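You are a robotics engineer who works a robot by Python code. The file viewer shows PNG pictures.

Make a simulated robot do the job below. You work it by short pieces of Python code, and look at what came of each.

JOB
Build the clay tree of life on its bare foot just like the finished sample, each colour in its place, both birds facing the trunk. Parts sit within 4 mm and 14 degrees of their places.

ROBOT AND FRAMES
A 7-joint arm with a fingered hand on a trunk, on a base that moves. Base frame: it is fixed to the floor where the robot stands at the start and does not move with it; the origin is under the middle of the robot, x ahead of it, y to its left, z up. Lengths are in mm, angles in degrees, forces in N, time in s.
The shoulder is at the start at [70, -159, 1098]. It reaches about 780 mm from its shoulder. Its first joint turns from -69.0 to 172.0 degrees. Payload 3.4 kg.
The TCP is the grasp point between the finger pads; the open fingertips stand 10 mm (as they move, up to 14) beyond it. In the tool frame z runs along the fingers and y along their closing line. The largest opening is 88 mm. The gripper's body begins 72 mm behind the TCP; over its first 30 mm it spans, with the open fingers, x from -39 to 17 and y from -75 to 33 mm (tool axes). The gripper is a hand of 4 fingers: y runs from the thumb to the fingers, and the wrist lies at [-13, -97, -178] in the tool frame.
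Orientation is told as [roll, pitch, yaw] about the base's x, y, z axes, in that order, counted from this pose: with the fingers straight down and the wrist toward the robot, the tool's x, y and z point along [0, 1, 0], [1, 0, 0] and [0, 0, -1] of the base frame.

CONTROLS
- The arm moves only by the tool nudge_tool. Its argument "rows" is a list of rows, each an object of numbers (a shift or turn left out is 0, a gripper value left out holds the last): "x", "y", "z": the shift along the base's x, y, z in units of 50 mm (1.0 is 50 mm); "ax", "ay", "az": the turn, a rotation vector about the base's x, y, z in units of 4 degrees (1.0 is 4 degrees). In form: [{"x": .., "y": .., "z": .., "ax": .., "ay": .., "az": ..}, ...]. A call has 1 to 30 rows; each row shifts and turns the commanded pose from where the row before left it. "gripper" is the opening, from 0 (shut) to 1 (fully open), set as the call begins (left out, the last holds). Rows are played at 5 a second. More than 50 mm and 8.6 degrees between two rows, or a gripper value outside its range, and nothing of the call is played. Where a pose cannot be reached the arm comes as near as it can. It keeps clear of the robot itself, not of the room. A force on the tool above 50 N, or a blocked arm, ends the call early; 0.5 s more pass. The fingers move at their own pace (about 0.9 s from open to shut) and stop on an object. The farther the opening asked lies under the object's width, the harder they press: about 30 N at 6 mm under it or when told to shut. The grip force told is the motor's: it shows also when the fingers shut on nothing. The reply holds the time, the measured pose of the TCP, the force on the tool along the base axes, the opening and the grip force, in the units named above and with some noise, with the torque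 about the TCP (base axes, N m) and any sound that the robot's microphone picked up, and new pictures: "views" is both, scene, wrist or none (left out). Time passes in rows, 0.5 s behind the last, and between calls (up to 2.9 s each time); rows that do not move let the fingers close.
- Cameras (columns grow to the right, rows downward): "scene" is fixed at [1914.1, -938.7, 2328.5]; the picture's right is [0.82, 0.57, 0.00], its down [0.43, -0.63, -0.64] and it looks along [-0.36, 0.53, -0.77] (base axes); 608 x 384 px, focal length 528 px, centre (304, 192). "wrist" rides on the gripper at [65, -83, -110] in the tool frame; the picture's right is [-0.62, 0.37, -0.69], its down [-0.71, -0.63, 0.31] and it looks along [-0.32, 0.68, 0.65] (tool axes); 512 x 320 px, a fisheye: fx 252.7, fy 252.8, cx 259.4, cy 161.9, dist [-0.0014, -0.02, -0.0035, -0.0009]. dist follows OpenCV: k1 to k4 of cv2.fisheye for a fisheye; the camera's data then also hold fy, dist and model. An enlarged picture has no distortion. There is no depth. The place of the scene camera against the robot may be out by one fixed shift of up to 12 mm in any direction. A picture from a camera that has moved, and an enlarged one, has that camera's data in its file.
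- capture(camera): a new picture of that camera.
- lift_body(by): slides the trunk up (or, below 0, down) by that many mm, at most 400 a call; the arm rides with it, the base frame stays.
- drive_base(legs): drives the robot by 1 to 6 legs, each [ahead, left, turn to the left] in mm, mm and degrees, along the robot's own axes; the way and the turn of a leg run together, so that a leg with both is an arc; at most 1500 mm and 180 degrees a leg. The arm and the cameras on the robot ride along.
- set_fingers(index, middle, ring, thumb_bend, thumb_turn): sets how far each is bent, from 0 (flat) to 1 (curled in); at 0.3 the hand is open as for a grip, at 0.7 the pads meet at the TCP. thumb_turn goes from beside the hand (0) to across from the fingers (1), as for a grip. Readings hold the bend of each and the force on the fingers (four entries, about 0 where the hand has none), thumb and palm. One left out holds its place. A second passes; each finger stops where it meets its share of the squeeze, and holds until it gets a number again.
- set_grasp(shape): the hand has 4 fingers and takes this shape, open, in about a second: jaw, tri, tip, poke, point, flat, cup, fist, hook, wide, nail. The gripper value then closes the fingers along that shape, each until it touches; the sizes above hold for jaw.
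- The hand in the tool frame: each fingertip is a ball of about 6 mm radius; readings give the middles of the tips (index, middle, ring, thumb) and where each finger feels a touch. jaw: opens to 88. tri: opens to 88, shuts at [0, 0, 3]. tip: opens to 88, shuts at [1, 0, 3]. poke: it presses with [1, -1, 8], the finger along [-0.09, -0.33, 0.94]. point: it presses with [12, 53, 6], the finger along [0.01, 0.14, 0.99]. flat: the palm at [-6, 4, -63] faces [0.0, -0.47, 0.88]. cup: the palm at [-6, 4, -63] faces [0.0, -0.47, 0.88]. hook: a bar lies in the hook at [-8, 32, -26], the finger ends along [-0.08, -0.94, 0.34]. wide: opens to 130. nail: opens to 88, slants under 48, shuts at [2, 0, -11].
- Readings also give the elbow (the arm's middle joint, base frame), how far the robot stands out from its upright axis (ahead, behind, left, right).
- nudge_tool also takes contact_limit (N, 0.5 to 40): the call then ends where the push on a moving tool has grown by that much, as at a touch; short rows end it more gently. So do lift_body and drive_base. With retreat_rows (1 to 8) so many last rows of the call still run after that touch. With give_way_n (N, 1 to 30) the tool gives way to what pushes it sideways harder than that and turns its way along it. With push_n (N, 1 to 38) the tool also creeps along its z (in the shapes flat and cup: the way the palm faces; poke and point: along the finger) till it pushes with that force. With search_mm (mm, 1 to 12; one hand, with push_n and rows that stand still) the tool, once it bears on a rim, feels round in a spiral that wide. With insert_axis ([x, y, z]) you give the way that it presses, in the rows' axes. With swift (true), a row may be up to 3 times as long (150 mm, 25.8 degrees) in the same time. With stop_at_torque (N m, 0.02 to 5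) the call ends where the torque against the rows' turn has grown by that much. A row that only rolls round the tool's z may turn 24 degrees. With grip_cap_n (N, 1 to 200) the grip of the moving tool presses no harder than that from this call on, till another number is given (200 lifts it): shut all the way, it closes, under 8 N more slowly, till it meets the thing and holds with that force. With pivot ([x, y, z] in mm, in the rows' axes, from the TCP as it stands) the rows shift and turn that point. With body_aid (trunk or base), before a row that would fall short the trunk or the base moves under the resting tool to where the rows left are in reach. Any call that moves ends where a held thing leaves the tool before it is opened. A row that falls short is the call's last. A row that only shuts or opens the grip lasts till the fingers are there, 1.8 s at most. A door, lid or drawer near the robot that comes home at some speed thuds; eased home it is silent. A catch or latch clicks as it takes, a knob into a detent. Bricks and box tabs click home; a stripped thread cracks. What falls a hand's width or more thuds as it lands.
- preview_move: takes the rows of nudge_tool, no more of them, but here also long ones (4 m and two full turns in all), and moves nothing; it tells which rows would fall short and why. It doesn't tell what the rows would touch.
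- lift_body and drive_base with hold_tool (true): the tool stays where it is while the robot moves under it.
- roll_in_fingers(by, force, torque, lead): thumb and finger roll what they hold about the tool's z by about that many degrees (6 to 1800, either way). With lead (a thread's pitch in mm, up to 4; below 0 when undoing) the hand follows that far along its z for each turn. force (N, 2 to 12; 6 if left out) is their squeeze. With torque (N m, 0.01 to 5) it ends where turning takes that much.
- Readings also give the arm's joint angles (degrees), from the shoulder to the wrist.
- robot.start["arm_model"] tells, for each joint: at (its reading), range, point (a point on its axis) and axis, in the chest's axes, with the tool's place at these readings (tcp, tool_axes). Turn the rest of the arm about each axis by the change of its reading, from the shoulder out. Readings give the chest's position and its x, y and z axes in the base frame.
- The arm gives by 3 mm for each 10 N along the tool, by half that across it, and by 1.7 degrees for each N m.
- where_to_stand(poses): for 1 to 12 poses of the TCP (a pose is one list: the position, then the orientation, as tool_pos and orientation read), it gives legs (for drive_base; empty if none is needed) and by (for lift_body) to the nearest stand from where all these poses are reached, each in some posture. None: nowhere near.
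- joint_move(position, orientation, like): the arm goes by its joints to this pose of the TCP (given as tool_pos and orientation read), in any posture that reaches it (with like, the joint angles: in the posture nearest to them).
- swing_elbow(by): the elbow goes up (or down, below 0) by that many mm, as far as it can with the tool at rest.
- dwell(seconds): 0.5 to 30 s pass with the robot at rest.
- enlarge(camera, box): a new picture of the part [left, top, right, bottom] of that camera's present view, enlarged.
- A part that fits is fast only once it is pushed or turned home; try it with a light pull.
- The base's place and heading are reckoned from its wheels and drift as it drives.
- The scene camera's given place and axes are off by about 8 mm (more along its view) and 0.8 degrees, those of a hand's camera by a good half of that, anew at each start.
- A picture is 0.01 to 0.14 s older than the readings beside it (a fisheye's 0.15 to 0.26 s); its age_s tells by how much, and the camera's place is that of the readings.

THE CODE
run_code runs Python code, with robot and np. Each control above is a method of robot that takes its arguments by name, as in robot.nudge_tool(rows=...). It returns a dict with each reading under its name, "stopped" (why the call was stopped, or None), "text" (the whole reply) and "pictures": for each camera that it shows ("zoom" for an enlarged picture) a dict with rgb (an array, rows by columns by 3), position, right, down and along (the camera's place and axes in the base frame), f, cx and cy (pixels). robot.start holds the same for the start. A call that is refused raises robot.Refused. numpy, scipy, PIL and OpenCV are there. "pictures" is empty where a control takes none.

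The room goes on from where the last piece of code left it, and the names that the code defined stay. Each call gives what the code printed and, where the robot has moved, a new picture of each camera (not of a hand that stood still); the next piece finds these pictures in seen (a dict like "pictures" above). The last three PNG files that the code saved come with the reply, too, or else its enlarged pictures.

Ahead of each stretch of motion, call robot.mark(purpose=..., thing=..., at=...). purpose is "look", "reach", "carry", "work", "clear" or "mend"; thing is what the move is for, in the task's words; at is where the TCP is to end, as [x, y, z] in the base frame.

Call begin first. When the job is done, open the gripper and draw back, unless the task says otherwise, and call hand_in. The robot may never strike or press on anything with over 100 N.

Request:
begin()

```text
The code runs in /workdir/runs/start0.
time_s: 0.0
tool_pos: [390.6, -462.7, 1091.6]
orientation: [0.0, 0.2, 0.0]
wrist_force: [-0.1, 0.8, -0.9]
torque: [0.02, -0.01, -0.01]
opening: 87.4
grip_force: 0.0
shape: jaw
bend: [0.3, 0.3, 0.3, 0.3, 0.97]
finger forces: [0.0, 0.0, 0.0, 0.0, 0.0, 0.0]
fingertips: [[4.3, 49.2, 1.7], [-9.0, 49.4, 3.1], [-23.0, 49.5, 0.8], [-0.3, -49.7, 1.8]]
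joint angles: [169.0, 12.4, -54.4, 96.7, 41.6, -51.5, -77.2]
elbow: [134.6, -242.2, 1357.3]
trunk travel left (down, up): [-721.0, 119.0]
robot x, y, heading: [-1.4, 0.6, -0.1]
stands out: [455.0, 225.0, 222.0, 522.0]
chest position: [0.7, -1.5, 1097.5]
chest axes: [[1.0, 0.0, -0.0001], [0.0, 1.0, 0.0015], [0.0001, -0.0015, 1.0]]
at 0 s; pictures: scene, wrist
```

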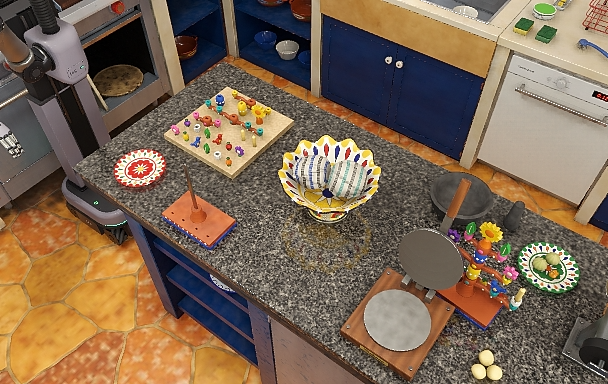

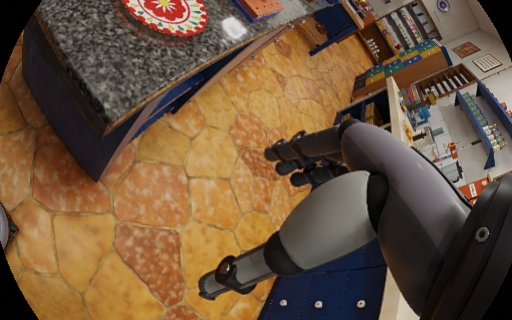

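```python
from PIL import Image
import json
print({k:v for k,v in robot.start.items() if k not in('pictures','text')})
for k,p in robot.start['pictures'].items():
    print(k,{a:b for a,b in p.items() if a!='rgb'})
def save(p,name):
    Image.fromarray(p['rgb']).save(name)
Z={}
for name,box in dict(tray=[160,80,300,180],foot=[140,150,260,250],sample=[425,210,545,330]).items():
    r=robot.enlarge(camera='scene',box=box)
    p=r['pictures']['zoom'];Z[name]=p
    print(p['rgb'].shape,{a:b for a,b in p.items() if a!='rgb'})
    save(p,name+'.png')
```

```text
{'stopped': None, 'time_s': 0.0, 'tool_pos': [390.6, -462.7, 1091.6], 'orientation': [0.0, 0.2, 0.0], 'wrist_force': [-0.1, 0.8, -0.9], 'torque': [0.02, -0.01, -0.01], 'opening': 87.4, 'grip_force': 0.0, 'shape': 'jaw', 'bend': [0.3, 0.3, 0.3, 0.3, 0.97], 'finger forces': [0.0, 0.0, 0.0, 0.0, 0.0, 0.0], 'fingertips': [[4.3, 49.2, 1.7], [-9.0, 49.4, 3.1], [-23.0, 49.5, 0.8], [-0.3, -49.7, 1.8]], 'joint angles': [169.0, 12.4, -54.4, 96.7, 41.6, -51.5, -77.2], 'elbow': [134.6, -242.2, 1357.3], 'trunk travel left (down, up)': [-721.0, 119.0], 'robot x, y, heading': [-1.4, 0.6, -0.1], 'stands out': [455.0, 225.0, 222.0, 522.0], 'chest position': [0.7, -1.5, 1097.5], 'chest axes': [[1.0, 0.0, -0.0001], [0.0, 1.0, 0.0015], [0.0001, -0.0015, 1.0]], 'arm_model': {'at': [168.99, 12.43, -54.38, 96.68, 41.57, -51.48, -77.16], 'range': [[-66.0, 170.0], [-23.0, 147.0], [-147.0, 147.0], [2.0, 144.0], [-164.0, 164.0], [-115.0, 115.0], [-172.0, 172.0]], 'point': [[69.9, -90.5, 0.4], [69.9, -157.1, 0.5], [85.5, -175.1, 81.0], [137.4, -239.6, 260.7], [192.5, -319.8, 250.4], [294.4, -471.6, 172.6], [327.5, -471.7, 128.6]], 'axis': [[0.0, -1.0, 0.0015], [0.9816, -0.0003, -0.1909], [0.1864, -0.2138, 0.9589], [0.8218, 0.5688, -0.033], [0.513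, -0.764, -0.3914], [-0.7793, -0.2233, -0.5856], [0.6011, -0.0021, -0.7991]], 'slides': [False, False, False, False, False, False, False], 'tcp': [391.2, -459.5, -5.4], 'tool_axes': [[0.0004, 1.0, -0.0023], [1.0, -0.0004, -0.0009], [-0.0009, -0.0023, -1.0]]}}
scene {'position': array([1914.1, -938.7, 2328.5]), 'right': array([0.8249, 0.5652, 0.    ]), 'down': array([ 0.4326, -0.6314, -0.6436]), 'along': array([-0.3638,  0.5309, -0.7654]), 'f': 527.5, 'cx': 304.0, 'cy': 192.0, 'age_s': 0.075}
wrist {'position': array([ 308.6, -396.3, 1200.2]), 'right': array([ 0.3701, -0.6202,  0.6917]), 'down': array([-0.6308, -0.7143, -0.303 ]), 'along': array([ 0.682 , -0.3242, -0.6556]), 'f': 252.7, 'cx': 259.4, 'cy': 161.9, 'fy': 252.8, 'dist': array([-0.0014, -0.02  , -0.0035, -0.0009]), 'model': 'fisheye', 'age_s': 0.214}
(384, 608, 3) {'position': array([1914.1, -938.7, 2328.5]), 'right': array([0.8249, 0.5652, 0.    ]), 'down': array([ 0.4326, -0.6314, -0.6436]), 'along': array([-0.3638,  0.5309, -0.7654]), 'f': 2025.7, 'cx': 588.2, 'cy': 430.1, 'age_s': 0.075}
(384, 608, 3) {'position': array([1914.1, -938.7, 2328.5]), 'right': array([0.8249, 0.5652, 0.    ]), 'down': array([ 0.4326, -0.6314, -0.6436]), 'along': array([-0.3638,  0.5309, -0.7654]), 'f': 2025.7, 'cx': 703.4, 'cy': 161.3, 'age_s': 0.075}
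(384, 608, 3) {'position': array([1914.1, -938.7, 2328.5]), 'right': array([0.8249, 0.5652, 0.    ]), 'down': array([ 0.4326, -0.6314, -0.6436]), 'along': array([-0.3638,  0.5309, -0.7654]), 'f': 1688.1, 'cx': -275.2, 'cy': -57.6, 'age_s': 0.075}
at 0 s; pictures: tray.png, foot.png, sample.png
```

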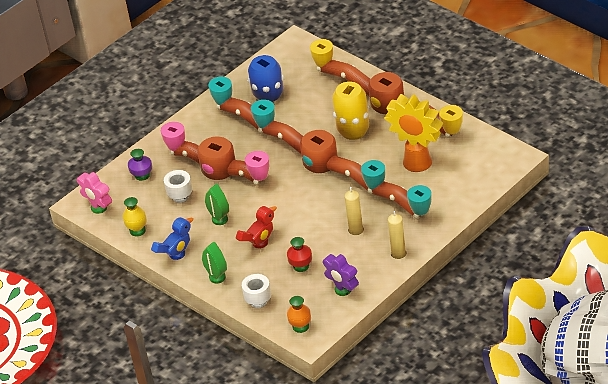

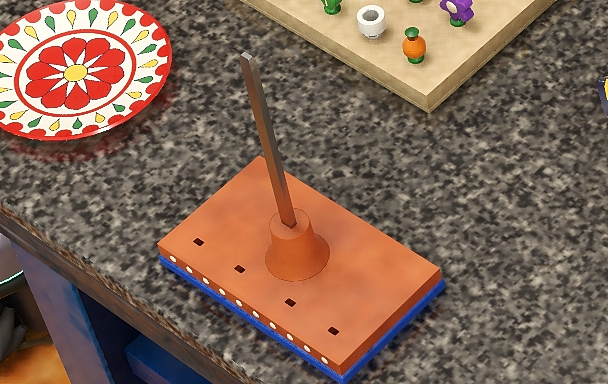

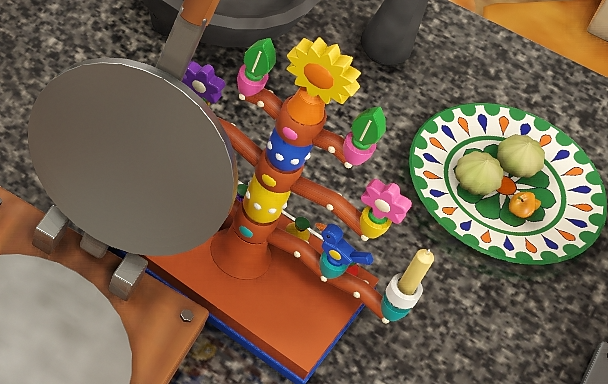

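```python
def zoom(box,name,cam='scene',scale=2):
    r=robot.enlarge(camera=cam,box=box)
    p=r['pictures']['zoom'];Z[name]=p
    im=Image.fromarray(p['rgb']); im=im.resize((im.width*scale,im.height*scale),Image.LANCZOS); im.save(name+'.png')
    return p
p=zoom([440,215,530,315],'s1'); print({a:b for a,b in p.items() if a!='rgb'})
p=zoom([165,110,250,175],'t1'); print({a:b for a,b in p.items() if a!='rgb'})
p=zoom([195,85,280,145],'t2'); print({a:b for a,b in p.items() if a!='rgb'})
```

```text
{'position': array([1914.1, -938.7, 2328.5]), 'right': array([0.8249, 0.5652, 0.    ]), 'down': array([ 0.4326, -0.6314, -0.6436]), 'along': array([-0.3638,  0.5309, -0.7654]), 'f': 2025.7, 'cx': -391.0, 'cy': -88.3, 'age_s': 0.075}
{'position': array([1914.1, -938.7, 2328.5]), 'right': array([0.8249, 0.5652, 0.    ]), 'down': array([ 0.4326, -0.6314, -0.6436]), 'along': array([-0.3638,  0.5309, -0.7654]), 'f': 3116.4, 'cx': 874.1, 'cy': 484.4, 'age_s': 0.075}
{'position': array([1914.1, -938.7, 2328.5]), 'right': array([0.8249, 0.5652, 0.    ]), 'down': array([ 0.4326, -0.6314, -0.6436]), 'along': array([-0.3638,  0.5309, -0.7654]), 'f': 3376.1, 'cx': 729.6, 'cy': 684.8, 'age_s': 0.075}
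at 0 s; pictures: s1.png, t1.png, t2.png
```

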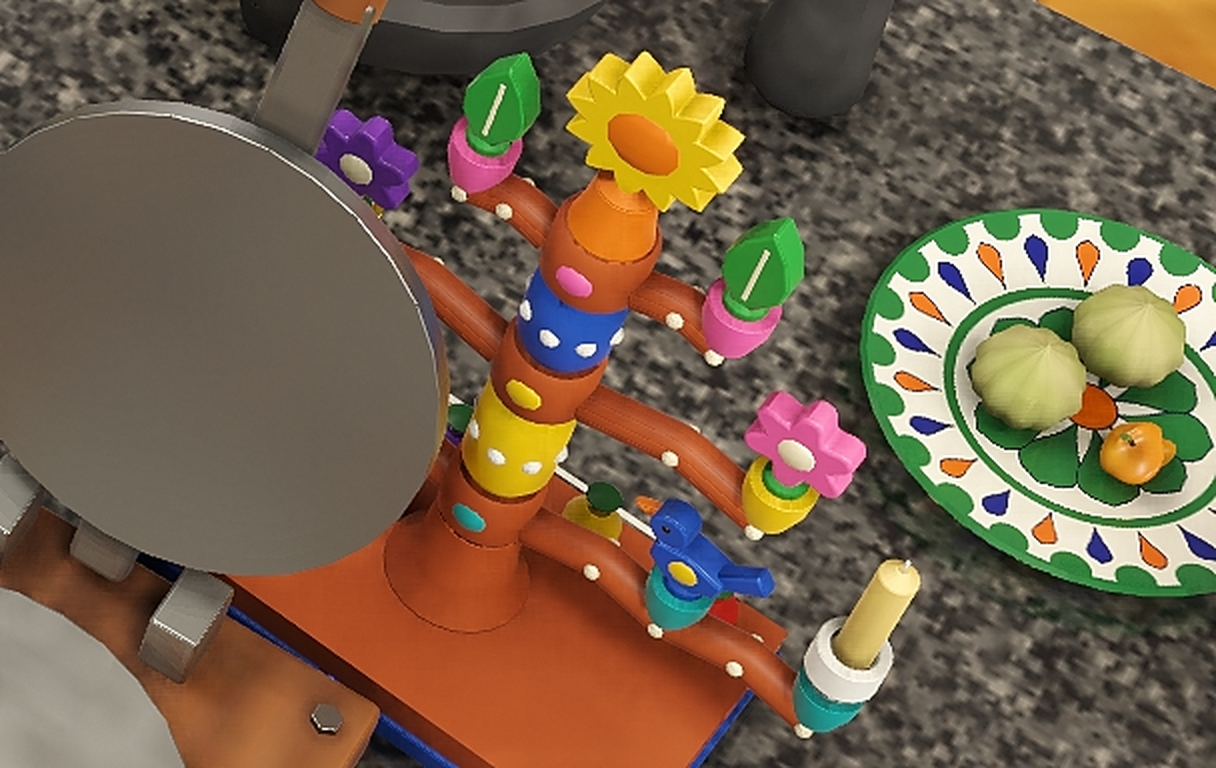

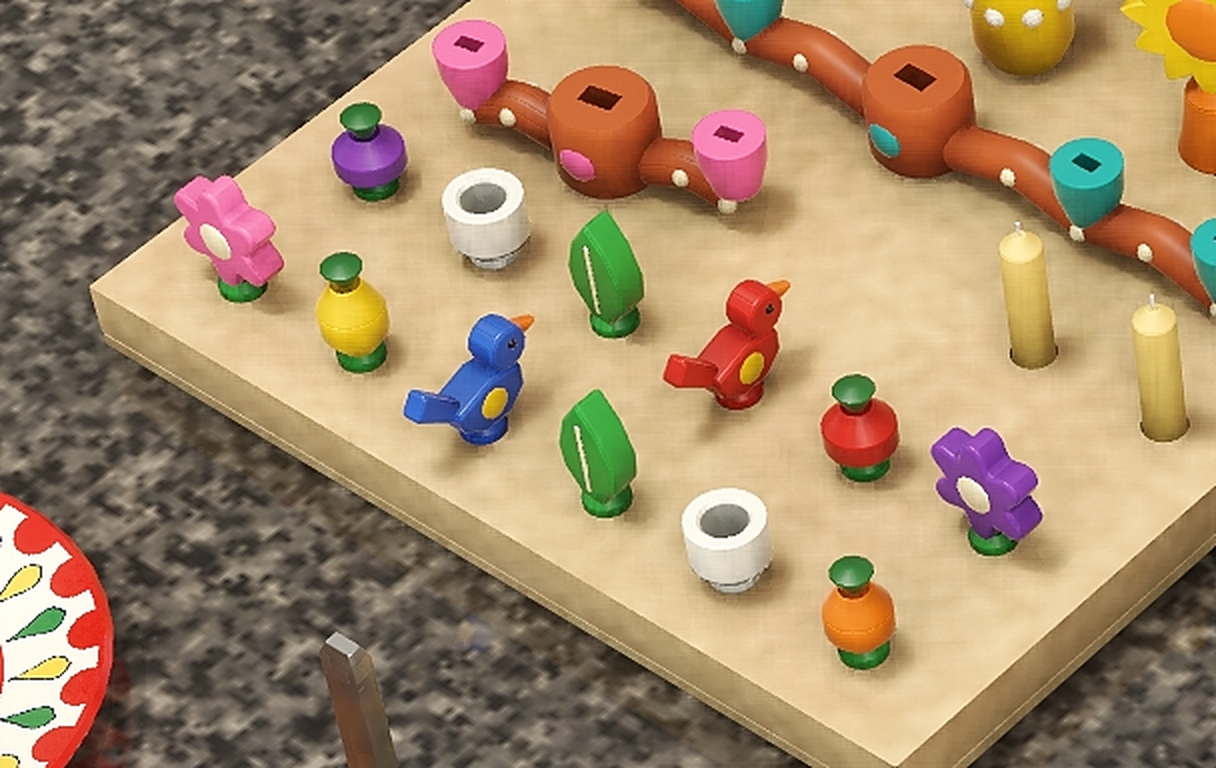

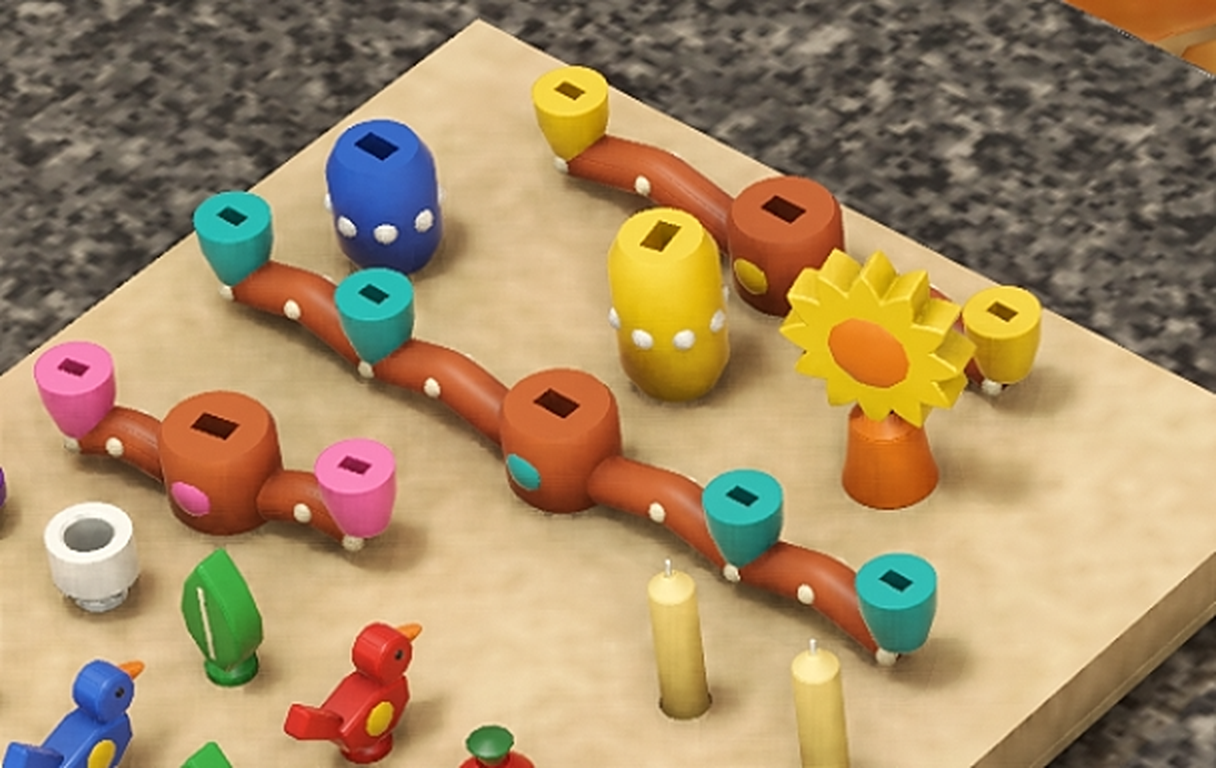

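```python
import cv2
def ray(p,u,v):
    x=(u-p['cx'])/p['f']; y=(v-p['cy'])/p.get('fy',p['f'])
    if p.get('model')=='fisheye':
        td=np.hypot(x,y); th=td; k=p['dist']
        for _ in range(20):
            th=td/(1+k[0]*th**2+k[1]*th**4+k[2]*th**6+k[3]*th**8)
        s=np.sin(th)/max(td,1e-9); d=np.array([x*s,y*s,np.cos(th)])
    else: d=np.array([x,y,1.])
    w=d[0]*np.array(p['right'])+d[1]*np.array(p['down'])+d[2]*np.array(p['along'])
    return np.array(p['position'],float),w/np.linalg.norm(w)
def onz(p,u,v,z):
    o,d=ray(p,u,v); return o+d*(z-o[2])/d[2]
def proj(p,X):
    X=np.asarray(X,float); D=X-np.array(p['position'])
    x=D@np.array(p['right']);y=D@np.array(p['down']);z=D@np.array(p['along'])
    if p.get('model')=='fisheye':
        r=np.hypot(x,y); th=np.arctan2(r,z);k=p['dist']
        td=th*(1+k[0]*th**2+k[1]*th**4+k[2]*th**6+k[3]*th**8); s=td/np.maximum(r,1e-9)
        return np.stack([p['cx']+p['f']*x*s,p['cy']+p['fy']*y*s],-1)
    return np.stack([p['cx']+p['f']*x/z,p['cy']+p.get('fy',p['f'])*y/z],-1)
def tri(obs):
    A=np.zeros((3,3));b=np.zeros(3);R=[]
    for p,u,v in obs:
        o,d=ray(p,u,v);M=np.eye(3)-np.outer(d,d);A+=M;b+=M@o;R.append((o,M))
    X=np.linalg.solve(A,b)
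    return X,[round(float(np.linalg.norm(M@(X-o))),2) for o,M in R]
np.set_printoptions(precision=1,suppress=True,linewidth=160)
S0=robot.start['pictures']['scene'];W0=robot.start['pictures']['wrist']
p=zoom([110,0,310,125],'w0',cam='wrist'); print({a:b for a,b in p.items() if a!='rgb'})
p=zoom([70,130,250,260],'f0')
p=zoom([155,160,245,255],'f1')
```

```text
{'position': array([ 308.6, -396.3, 1200.2]), 'right': array([ 0.4, -0.6,  0.7]), 'down': array([-0.6, -0.7, -0.3]), 'along': array([ 0.7, -0.3, -0.7]), 'f': 479.4, 'cx': 397.3, 'cy': 507.0, 'age_s': 0.214}
at 0 s; pictures: w0.png, f0.png, f1.png
```

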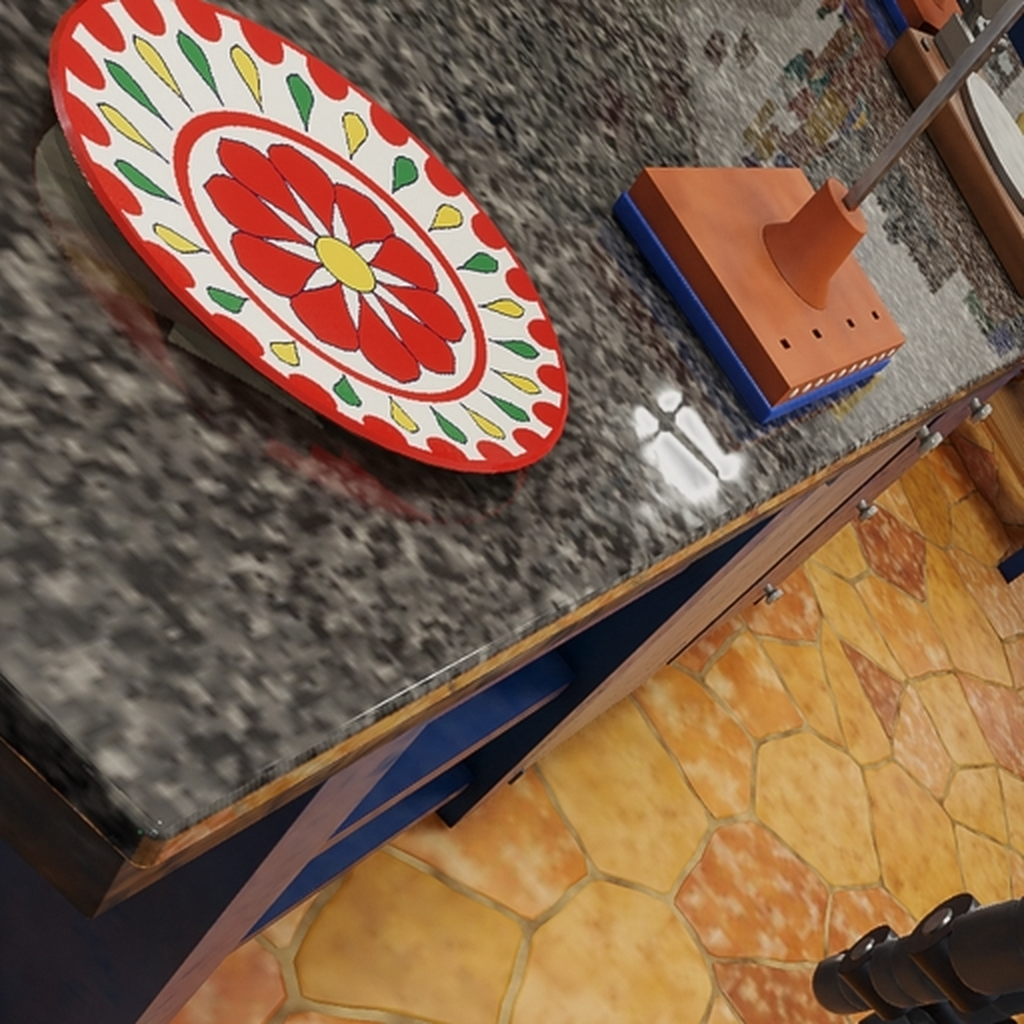

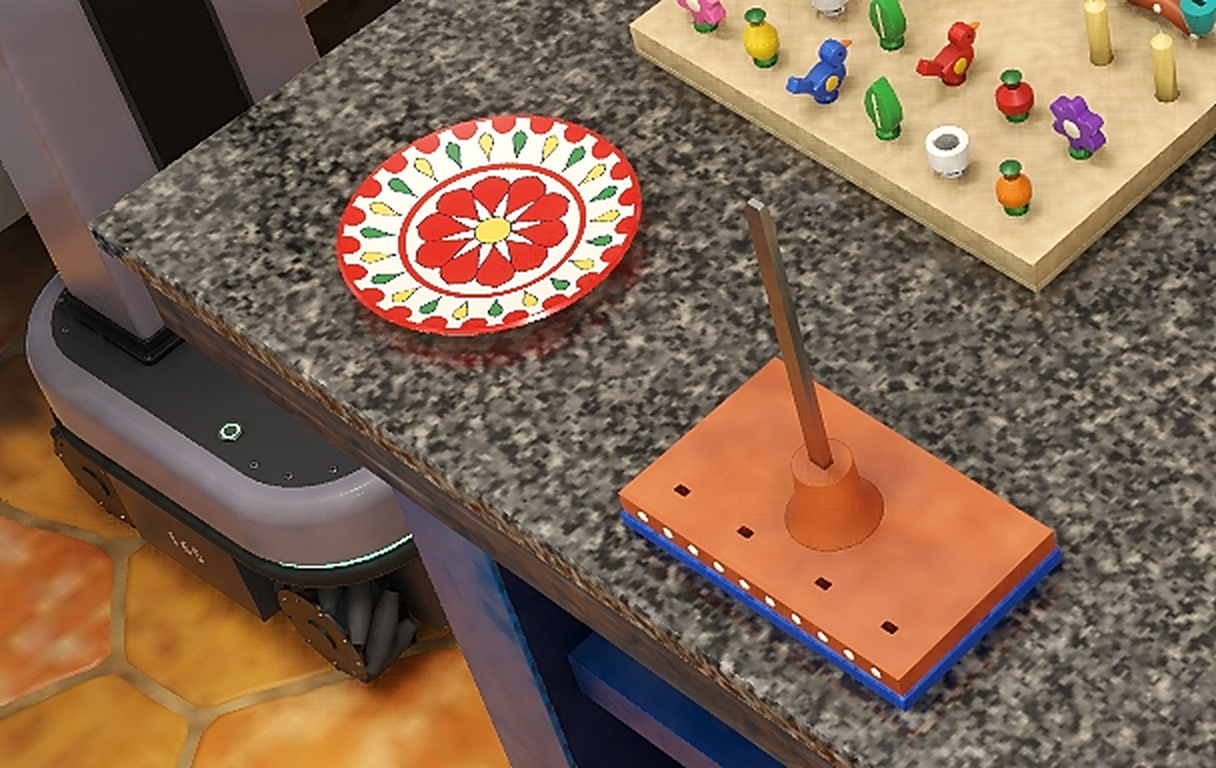

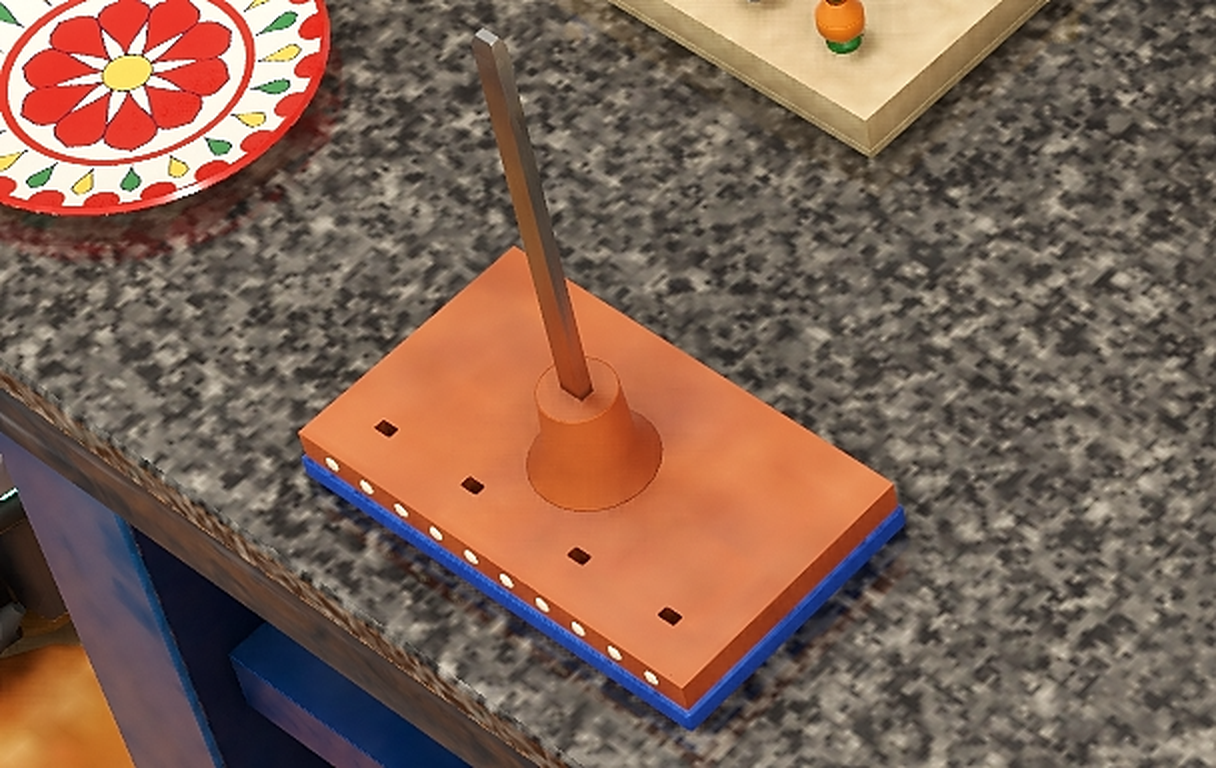

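```python
def O(name,u,v,s=2): return (Z[name],(u+0.5)/s-0.5,(v+0.5)/s-0.5)
pairs={'c-+':((645,167),(515,246)),'c++':((799,167),(893,484)),'c+-':((905,343),(686,682)),'c--':((790,390),(300,432)),
'h1':((785,343),(386,428)),'h2':((816,333),(472,485)),'h3':((851,323),(579,556)),'h4':((875,315),(670,616)),'plate':((345,263),(127,73)),'blue--':((765,424),(302,468)),'rodbase':((851,203),(576,391))}
for k,(a,b) in pairs.items(): print(k,*tri([O('w0',*a),O('f1',*b)]))
print('ctr corner',*tri([O('w0',155,832),O('f0',92,226)]))
for nm,uv in dict(a=(76,162),b=(224,62),c=(608,246),d=(402,384)).items(): print(nm,onz(S0,*uv,900))
```

```text
c-+ [ 920.4 -190.7  941.3] [4.24, 4.24]
c++ [1134.3 -197.9  941.8] [4.84, 4.84]
c+- [1130.9 -323.6  942.9] [1.47, 1.47]
c-- [ 917.3 -317.8  941.6] [2.2, 2.2]
h1 [ 945.3 -295.5  942.6] [3.31, 3.31]
h2 [ 994.6 -297.   942.6] [3.49, 3.49]
h3 [1055.  -299.6  943.2] [3.37, 3.37]
h4 [1104.4 -301.   943. ] [3.55, 3.55]
plate [ 689.2 -200.1  916.4] [4.17, 4.17]
blue-- [ 914.8 -320.8  918.5] [2.09, 2.09]
rodbase [1027.  -258.8  989.7] [4.82, 4.82]
ctr corner [ 466.5 -332.9  898.3] [0.89, 0.89]
a [ 453.9 -306.5  900. ]
b [512.1 475.7 900. ]
c [2182.   422.3  900. ]
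d [1838.2 -358.4  900. ]
at 0 s; pictures: none, as the robot has not moved
```

```python
def P(name,u,v,z,s=2):
    p,a,b=O(name,u,v,s); return onz(p,a,b,z)
def height(name,base,u,v,s=2):
    p,a,b=O(name,u,v,s);o,d=ray(p,a,b)
    t=((np.array(base[:2])-o[:2])@d[:2])/(d[:2]@d[:2]); X=o+t*d
    return X[2],np.linalg.norm(X[:2]-base[:2])
zf=942
for k,(a,b) in pairs.items(): print(k,P('f1',*b,zf))
cb=P('f1',594,459,zf); print('cone base',cb,'cone top',height('f1',cb,578,388),'rod top',height('f1',cb,487,36))
c=P('f1',686,682,zf);print('foot bottom',height('f1',c,690,729))
zc=912
tb=P('f1',872,155,zc);print('tray corner',tb,height('f1',tb,866,120))
zt=height('f1',tb,866,120)[0]
for uv in [(50,210),(295,26),(549,157),(309,366)]: print('tray',P('tray',*uv,zt,1))
T1=dict(fl_pink=(243,290),fr_purple=(377,188),fr_yellow=(361,358),cup1=(490,256),bird_blue=(485,430),leaf1=(616,324),leaf2=(607,503),bird_red=(740,396),cup2=(730,578),fr_red=(866,468),fr_orange=(864,655),fl_purple=(993,542),cand1=(1033,353),cand2=(1164,425),hub_pink=(609,160),hub_teal=(922,140))
for k,uv in T1.items(): print(k,P('t1',*uv,zt))
T2=dict(bead_blue=(389,240),bead_yellow=(676,365),hub_yellow=(790,280),sun=(890,472),hub_teal=(566,475))
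for k,uv in T2.items(): print(k,P('t2',*uv,zt))
for uv in [(350,680),(100,515)]: print('wheel',P('f0',*uv,0))
for uv in [(300,570),(412,535),(30,370)]: print('base',P('f0',*uv,200))
print('counter',[P('f0',*uv,zc) for uv in [(92,226),(860,765),(400,0)]], [onz(S0,*uv,zc) for uv in [(224,62),(608,246),(402,384)]])
print('sample',P('s1',457,570,zf), 'bowl',onz(S0,328,212,zc),'press',onz(S0,398,320,zc+50))
zoom([0,0,200,260],'rb'); zoom([0,150,380,384],'fl')
```

```text
c-+ [ 922.7 -195.9  942. ]
c++ [1136.  -203.5  942. ]
c+- [1130.7 -324.9  942. ]
c-- [ 918.1 -320.4  942. ]
h1 [ 945.8 -298.9  942. ]
h2 [ 995.1 -300.6  942. ]
h3 [1055.  -302.8  942. ]
h4 [1104.6 -304.4  942. ]
plate [ 713.5 -218.1  942. ]
blue-- [ 931.9 -333.4  942. ]
rodbase [ 997.2 -240.2  942. ]
cone base [1027.1 -262.6  942. ] cone top (np.float64(988.4742686792445), np.float64(0.7368711104847869)) rod top (np.float64(1194.8864782414878), np.float64(0.0442276693084828))
foot bottom (np.float64(910.3122024456841), np.float64(2.7852361469580575))
tray corner [995.8 -51.  912. ] (np.float64(935.2457118044415), np.float64(0.2246449086788475))
tray [652.1 -38.5 935.2]
tray [668.5 319.  935.2]
tray [1014.7  303.6  935.2]
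tray [995.6 -54.2 935.2]
fl_pink [691.2 -10.5 935.2]
fr_purple [694.1  49.5 935.2]
fr_yellow [743.8 -12.2 935.2]
cup1 [746.1  46.2 935.2]
bird_blue [798.1 -14.2 935.2]
leaf1 [800.5  45.4 935.2]
leaf2 [851.  -16.8 935.2]
bird_red [854.5  42.8 935.2]
cup2 [903.7 -19.8 935.2]
fr_red [907.8  40.7 935.2]
fr_orange [958.5 -21.5 935.2]
fl_purple [960.9  38.1 935.2]
cand1 [918.8 110.4 935.2]
cand2 [973.2 108.4 935.2]
hub_pink [747.7 102.5 935.2]
hub_teal [826.2 168.  935.2]
bead_blue [712.9 220.  935.2]
bead_yellow [823.9 225.  935.2]
hub_yellow [828.4 276.1 935.2]
sun [907.9 223.8 935.2]
hub_teal [827.6 167.2 935.2]
wheel [ 192.  -191.9    0. ]
wheel [-142.3 -194.8    0. ]
base [ 220.4 -202.   200. ]
base [ 271.1 -122.4  200. ]
base [-146.6 -185.7  200. ]
counter [array([ 480.5, -339.6,  912. ]), array([1133.5, -368. ,  912. ]), array([486.5, -90.3, 912. ])] [array([523.9, 463.8, 912. ]), array([2179.7,  410.8,  912. ]), array([1838.9, -363.3,  912. ])]
sample [1864.   -17.3  942. ] bowl [1358.4   16.6  912. ] press [1748.3 -229.3  962. ]
at 0 s; pictures: rb.png, fl.png
```

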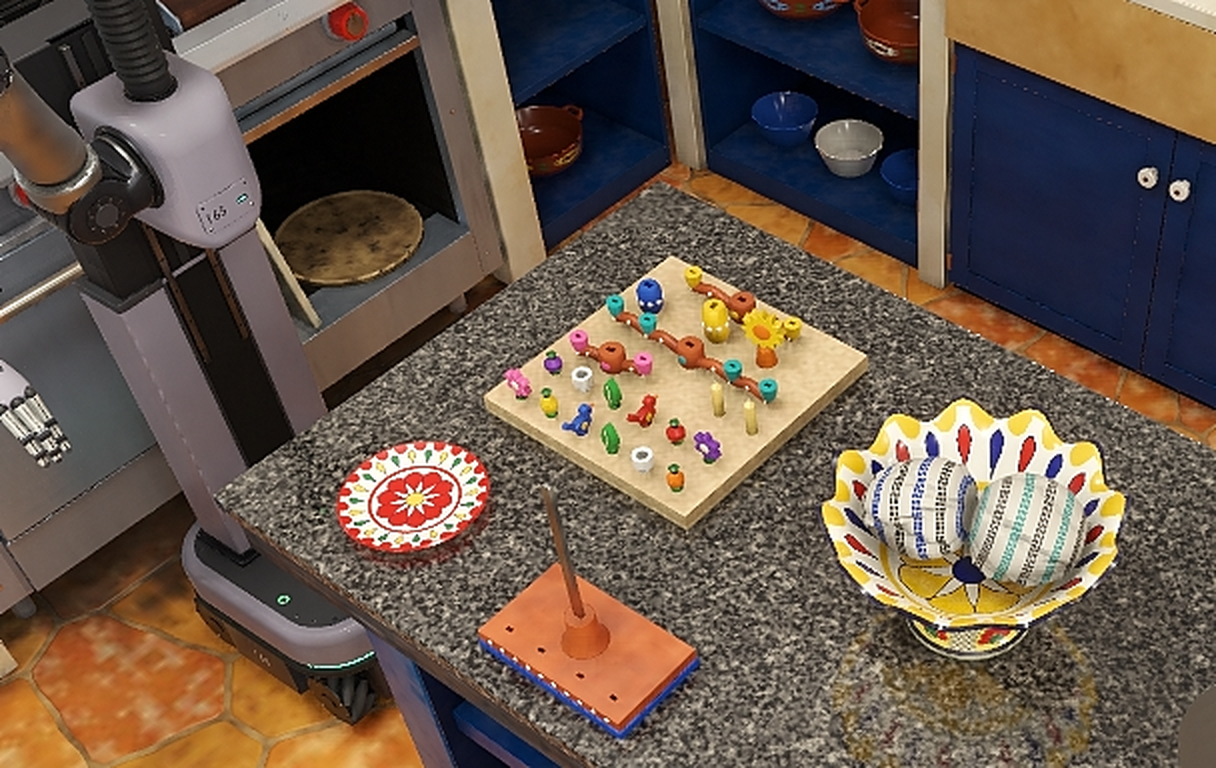

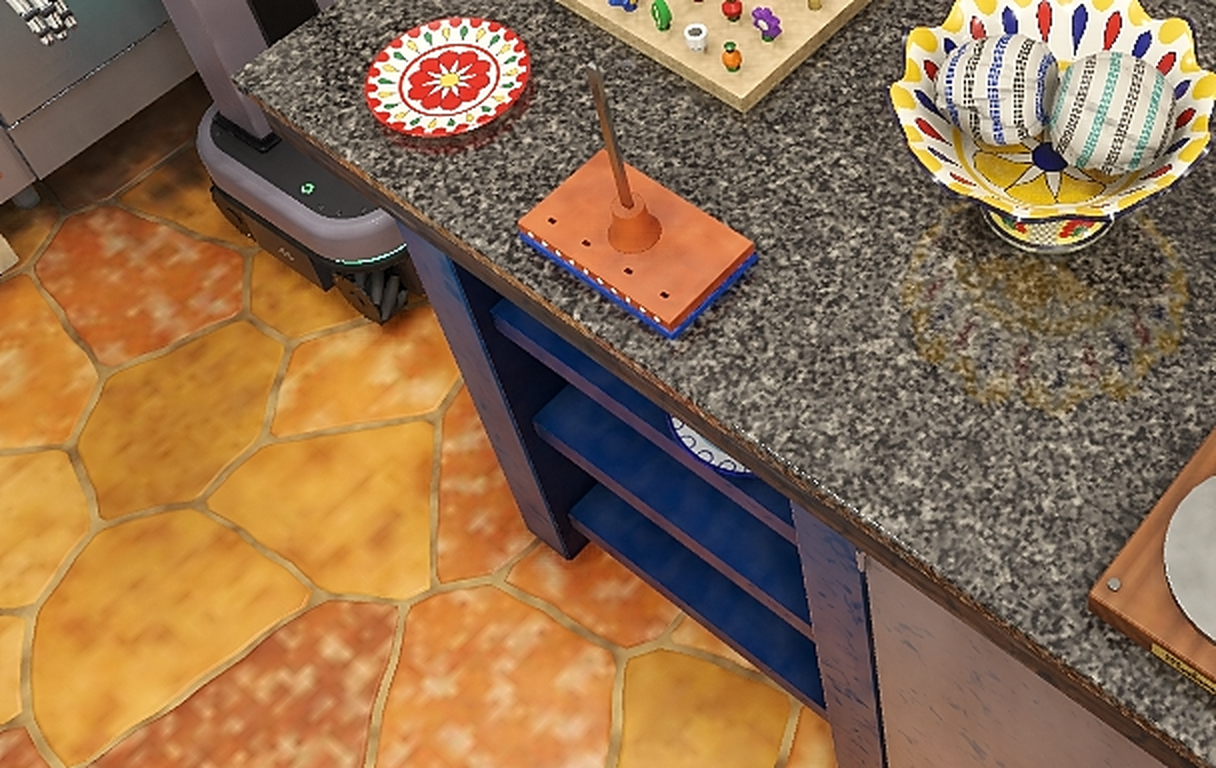

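```python
for uv in [(568,557),(533,531),(585,545)]: print('leg',P('fl',*uv,0))
print('wrist leg',onz(W0,97,181,0),onz(W0,24,45,0))
p=zoom([0,0,200,200],'w1',cam='wrist')
p=zoom([0,0,130,150],'rb2')
for uv in [(255,565),(220,555),(197,520)]: print('col foot',P('rb',*uv,220))
print(robot.where_to_stand(poses=[[828,276,955,0,0,0],[1027,-262,1220,0,0,0],[1105,-304,960,0,0,0]])['text'])
print(robot.where_to_stand(poses=[[828,276,955,0,0,-90],[1027,-262,1220,0,0,-90],[1150,-265,1060,0,0,-90]])['text'])
print(robot.where_to_stand(poses=[[828,276,955,0,0,90],[1027,-262,1220,0,0,90],[1150,-265,1060,0,0,90]])['text'])
```

```text
leg [ 752.1 -319.2    0. ]
leg [ 678.6 -317.6    0. ]
leg [ 759.6 -290.2    0. ]
wrist leg [ 653.9 -316.     0. ] [760.1 607.3   0. ]
col foot [ -31.4 -115.   220. ]
col foot [-101.1 -134.5  220. ]
col foot [-202.1 -102.4  220. ]
legs: [[375.0, -300.0, 0.0], [0.0, 0.0, 90.0]]
by: 100.0
legs: None
by: None
legs: None
by: None
at 0 s; pictures: scene, wrist, w1.png, rb2.png
```

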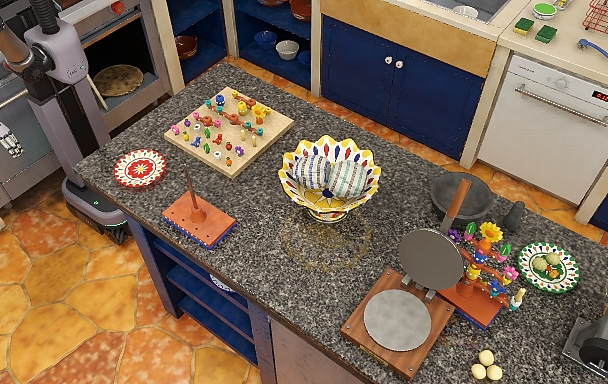

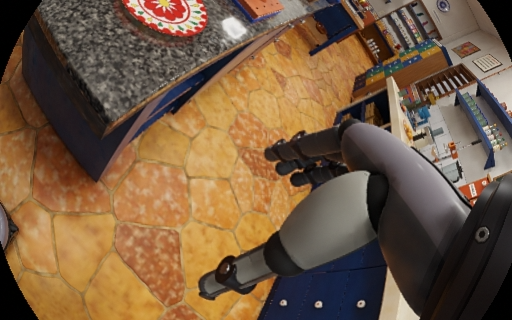

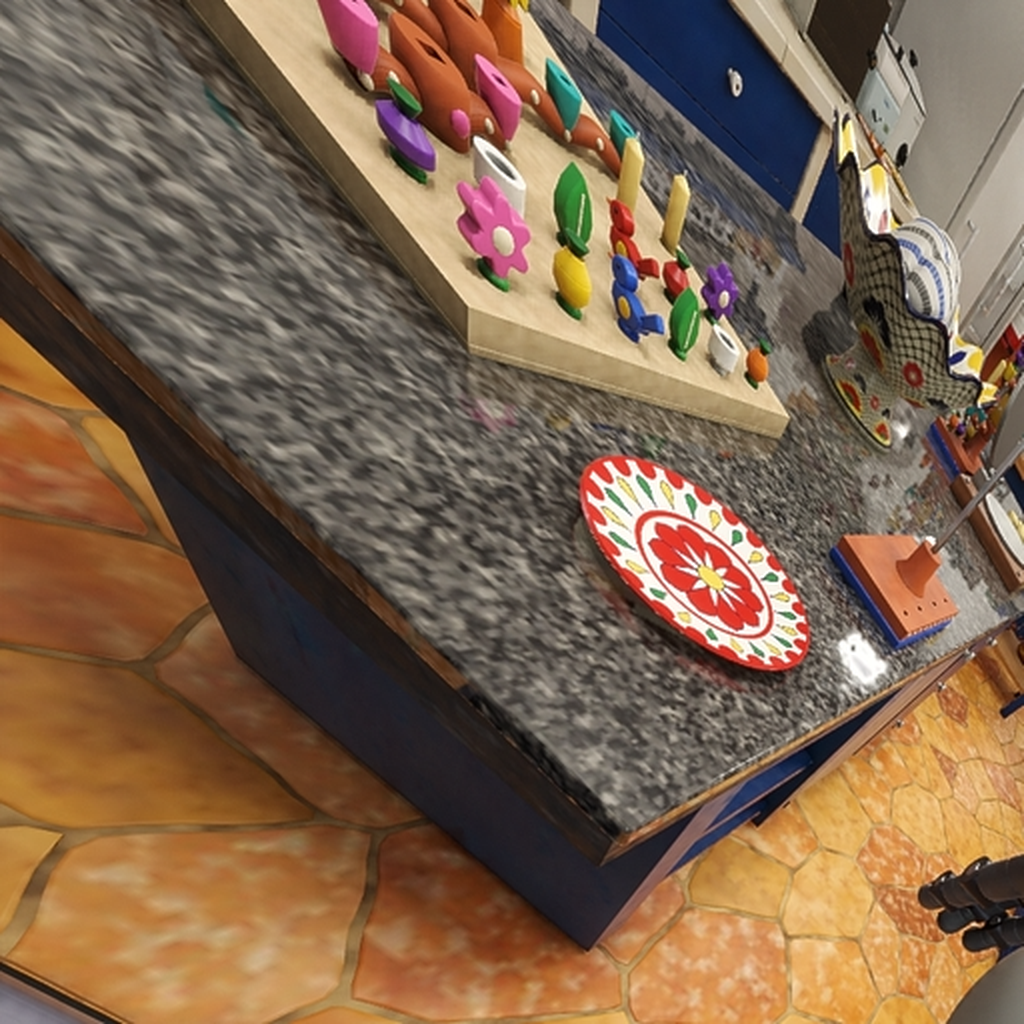

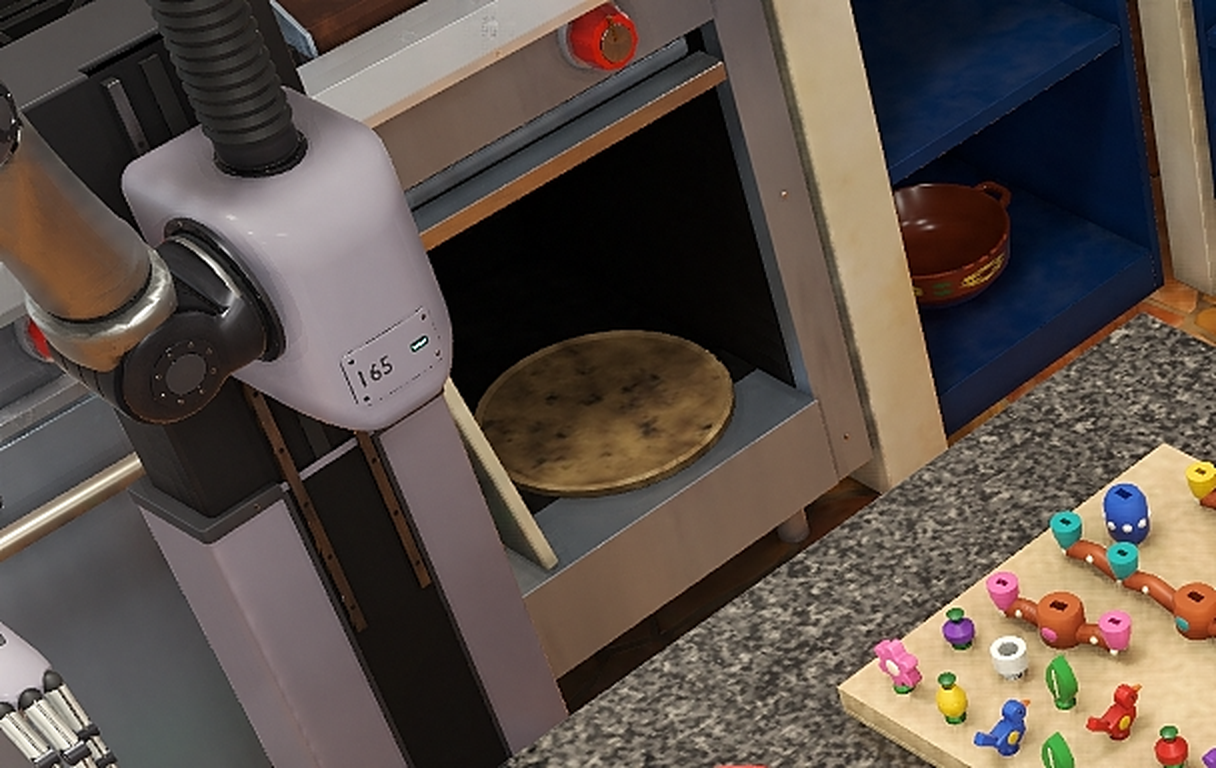

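```python
def onplane(name,u,v,pt,n,s=2):
    p,a,b=O(name,u,v,s);o,d=ray(p,a,b);return o+d*((np.array(pt)-o)@n)/(d@n)
def symz(name,a,b,c):
    # height at which pair a,b is centred over xy c
    return height(name,np.array(c),*((np.array(a)+np.array(b))/2))
hub=dict(teal=(827.6,167.2),pink=(747.7,102.5),yellow=(828.4,276.1))
print('hub tops',height('t2',np.array(hub['teal']),555,400),height('t2',np.array(hub['yellow']),783,208),height('t2',np.array(hub['pink']),215,425))
for nm,a,b,c in [('teal out',(232,215),(895,581),'teal'),('teal in',(373,293),(741,495),'teal'),('yellow',(569,91),(1002,312),'yellow'),('pink',(73,367),(355,465),'pink')]:
    best=min(np.arange(950,1000,.2),key=lambda z:np.linalg.norm((P('t2',*a,z)+P('t2',*b,z))[:2]/2-hub[c]))
    A,B=P('t2',*a,best),P('t2',*b,best);d=B-A
    print(nm,round(best-zt,1),A,B,'half',round(np.linalg.norm(d)/2,1),'ang',round(np.degrees(np.arctan2(d[1],d[0])),1))
print('beads',height('t2',np.array([712.9,220]),376,146),height('t2',np.array([823.9,225]),660,236))
print('sun top',height('t2',np.array([907.9,223.8]),875,262))
tops=dict(fl_pink=(222,185),fr_purple=(360,115),fr_yellow=(341,265),cup1=(483,196),bird_blue=(497,322),leaf1=(602,215),cup2=(724,519),fr_red=(853,387),fr_orange=(851,570),cand1=(1020,241),cand2=(1153,317))
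for k,uv in tops.items(): print(k,round(height('t1',P('t1',*T1[k],zt),*uv)[0]-zt,1))
# sample
a,b=P('s1',215,568,zf),P('s1',545,790,zf);print(a,b,np.degrees(np.arctan2(*(b-a)[[1,0]])))
a,b=P('sample',307,365,zf,1),P('sample',378,284,zf,1);print(a,b,np.degrees(np.arctan2(*(b-a)[[1,0]])))
p=zoom([465,260,525,300],'s2');p=zoom([430,260,510,335],'s3')
```

```text
hub tops (np.float64(965.4265010251129), np.float64(0.2427776267631696)) (np.float64(964.2034983512051), np.float64(0.07962235425031099)) (np.float64(962.6081296170073), np.float64(0.8244680271737315))
teal out 32.8 [693.8 174.4 968. ] [961.3 160.1 968. ] half 134.0 ang -3.1
teal in 33.2 [753.4 170.9 968.4] [901.6 163.3 968.4] half 74.2 ang -2.9
yellow 32.4 [741.2 279.4 967.6] [915.8 272.7 967.6] half 87.3 ang -2.2
pink 31.2 [699.1  95.7 966.4] [797.5 110.4 966.4] half 49.8 ang 8.5
beads (np.float64(972.8227399932814), np.float64(0.5501043001323475)) (np.float64(986.7673608034668), np.float64(0.2217881931903607))
sun top (np.float64(1018.0045722036486), np.float64(0.9296857362090892))
fl_pink 45.1
fr_purple 31.9
fr_yellow 40.4
cup1 25.8
bird_blue 44.3
leaf1 46.9
cup2 25.7
fr_red 35.5
fr_orange 37.4
cand1 48.6
cand2 47.0
[1786.3  -69.5  942. ] [1928.4  -85.6  942. ] -6.4660598058515495
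[1957.5  -89.1  942. ] [1980.6   23.9  942. ] 78.46002669931471
at 0 s; pictures: s2.png, s3.png
```

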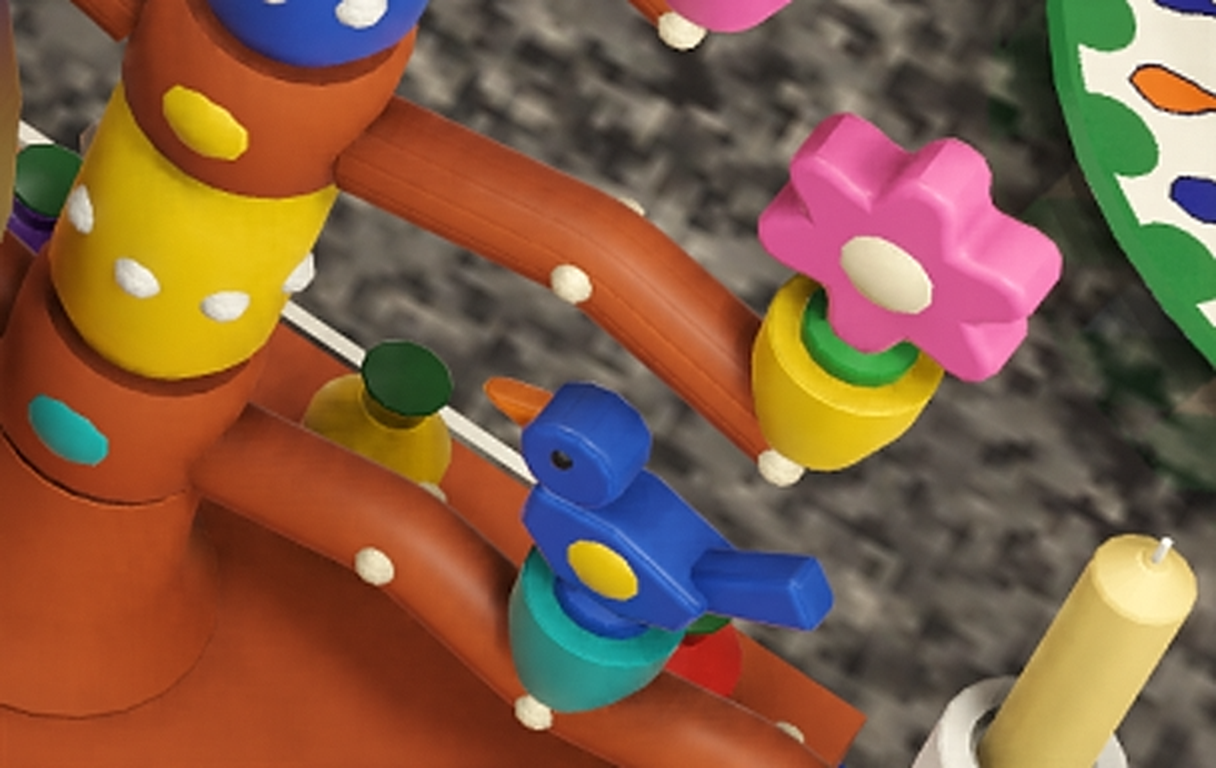

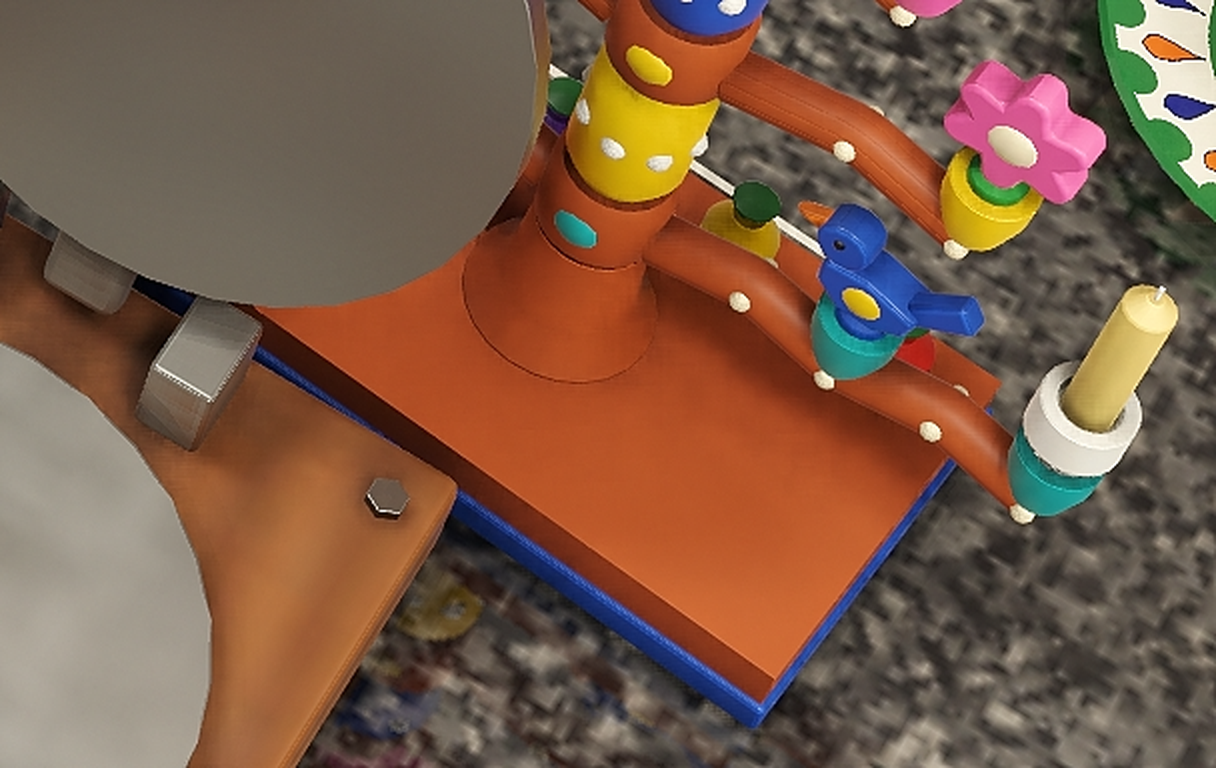

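```python
sb=P('s3',560,299,zf);c1=P('s3',773,679,zf);c2=P('s3',1003,382,zf);c0=P('s3',255,307,zf)
ex=(c1-c0)/np.linalg.norm(c1-c0);ey=np.array([-ex[1],ex[0],0]);print(sb,c0,c1,c2,np.degrees(np.arctan2(ex[1],ex[0])),(c1-sb)@ex,(c1-sb)@ey,(c2-sb)@ex,(c2-sb)@ey)
for k,uv,h in [('purple',(48,178),31.9),('yellow',(407,378),40.4),('red',(708,600),35.5)]:
    X=P('s2',*uv,zf+h)-sb;print(k,round(X@ex,1),round(X@ey,1))
for k,uv in dict(leafLcup=(486,146),leafRcup=(743,310),flowR=(783,486),birdcup=(682,596),candcup=(851,652),candtop=(899,577),suntop=(672,68),sunbase=(611,225),flowL=(372,118)).items():
    X=onplane('s1',*uv,sb,ey)-sb;print(k,round(X@ex,1),round(X[2],1))
fx=P('f1',686,682,zf)-P('f1',300,432,zf);fx/=np.linalg.norm(fx);fy=np.array([-fx[1],fx[0],0]);print(np.degrees(np.arctan2(fx[1],fx[0])))
for k in ['h1','h2','h3','h4','c--','c++']:
    X=P('f1',*pairs[k][1],zf)-cb;print(k,round(X@fx,1),round(X@fy,1))
zoom([175,160,205,200],'r1');zoom([165,205,205,235],'r2');zoom([205,95,260,130],'r3')
```

```text
[1864.   -17.4  942. ] [1792.1  -69.8  942. ] [1960.4  -95.3  942. ] [1979.8   29.3  942. ] -8.59976591243934 106.9516632420411 -62.62483441434793 107.52459415016328 63.449831445032984
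purple -30.7 38.6
yellow 29.7 39.3
red 82.2 39.9
leafLcup -51.2 232.8
leafRcup 48.6 233.2
flowR 86.9 162.3
birdcup 75.6 71.8
candcup 133.3 102.3
candtop 133.4 155.3
suntop -5.3 320.5
sunbase -2.0 233.3
flowL -92.1 210.9
-1.2087462139264378
h1 -80.5 -38.0
h2 -31.2 -38.7
h3 28.7 -39.6
h4 78.4 -40.2
c-- -107.7 -60.1
c++ 107.6 61.4
at 0 s; pictures: r1.png, r2.png, r3.png
```

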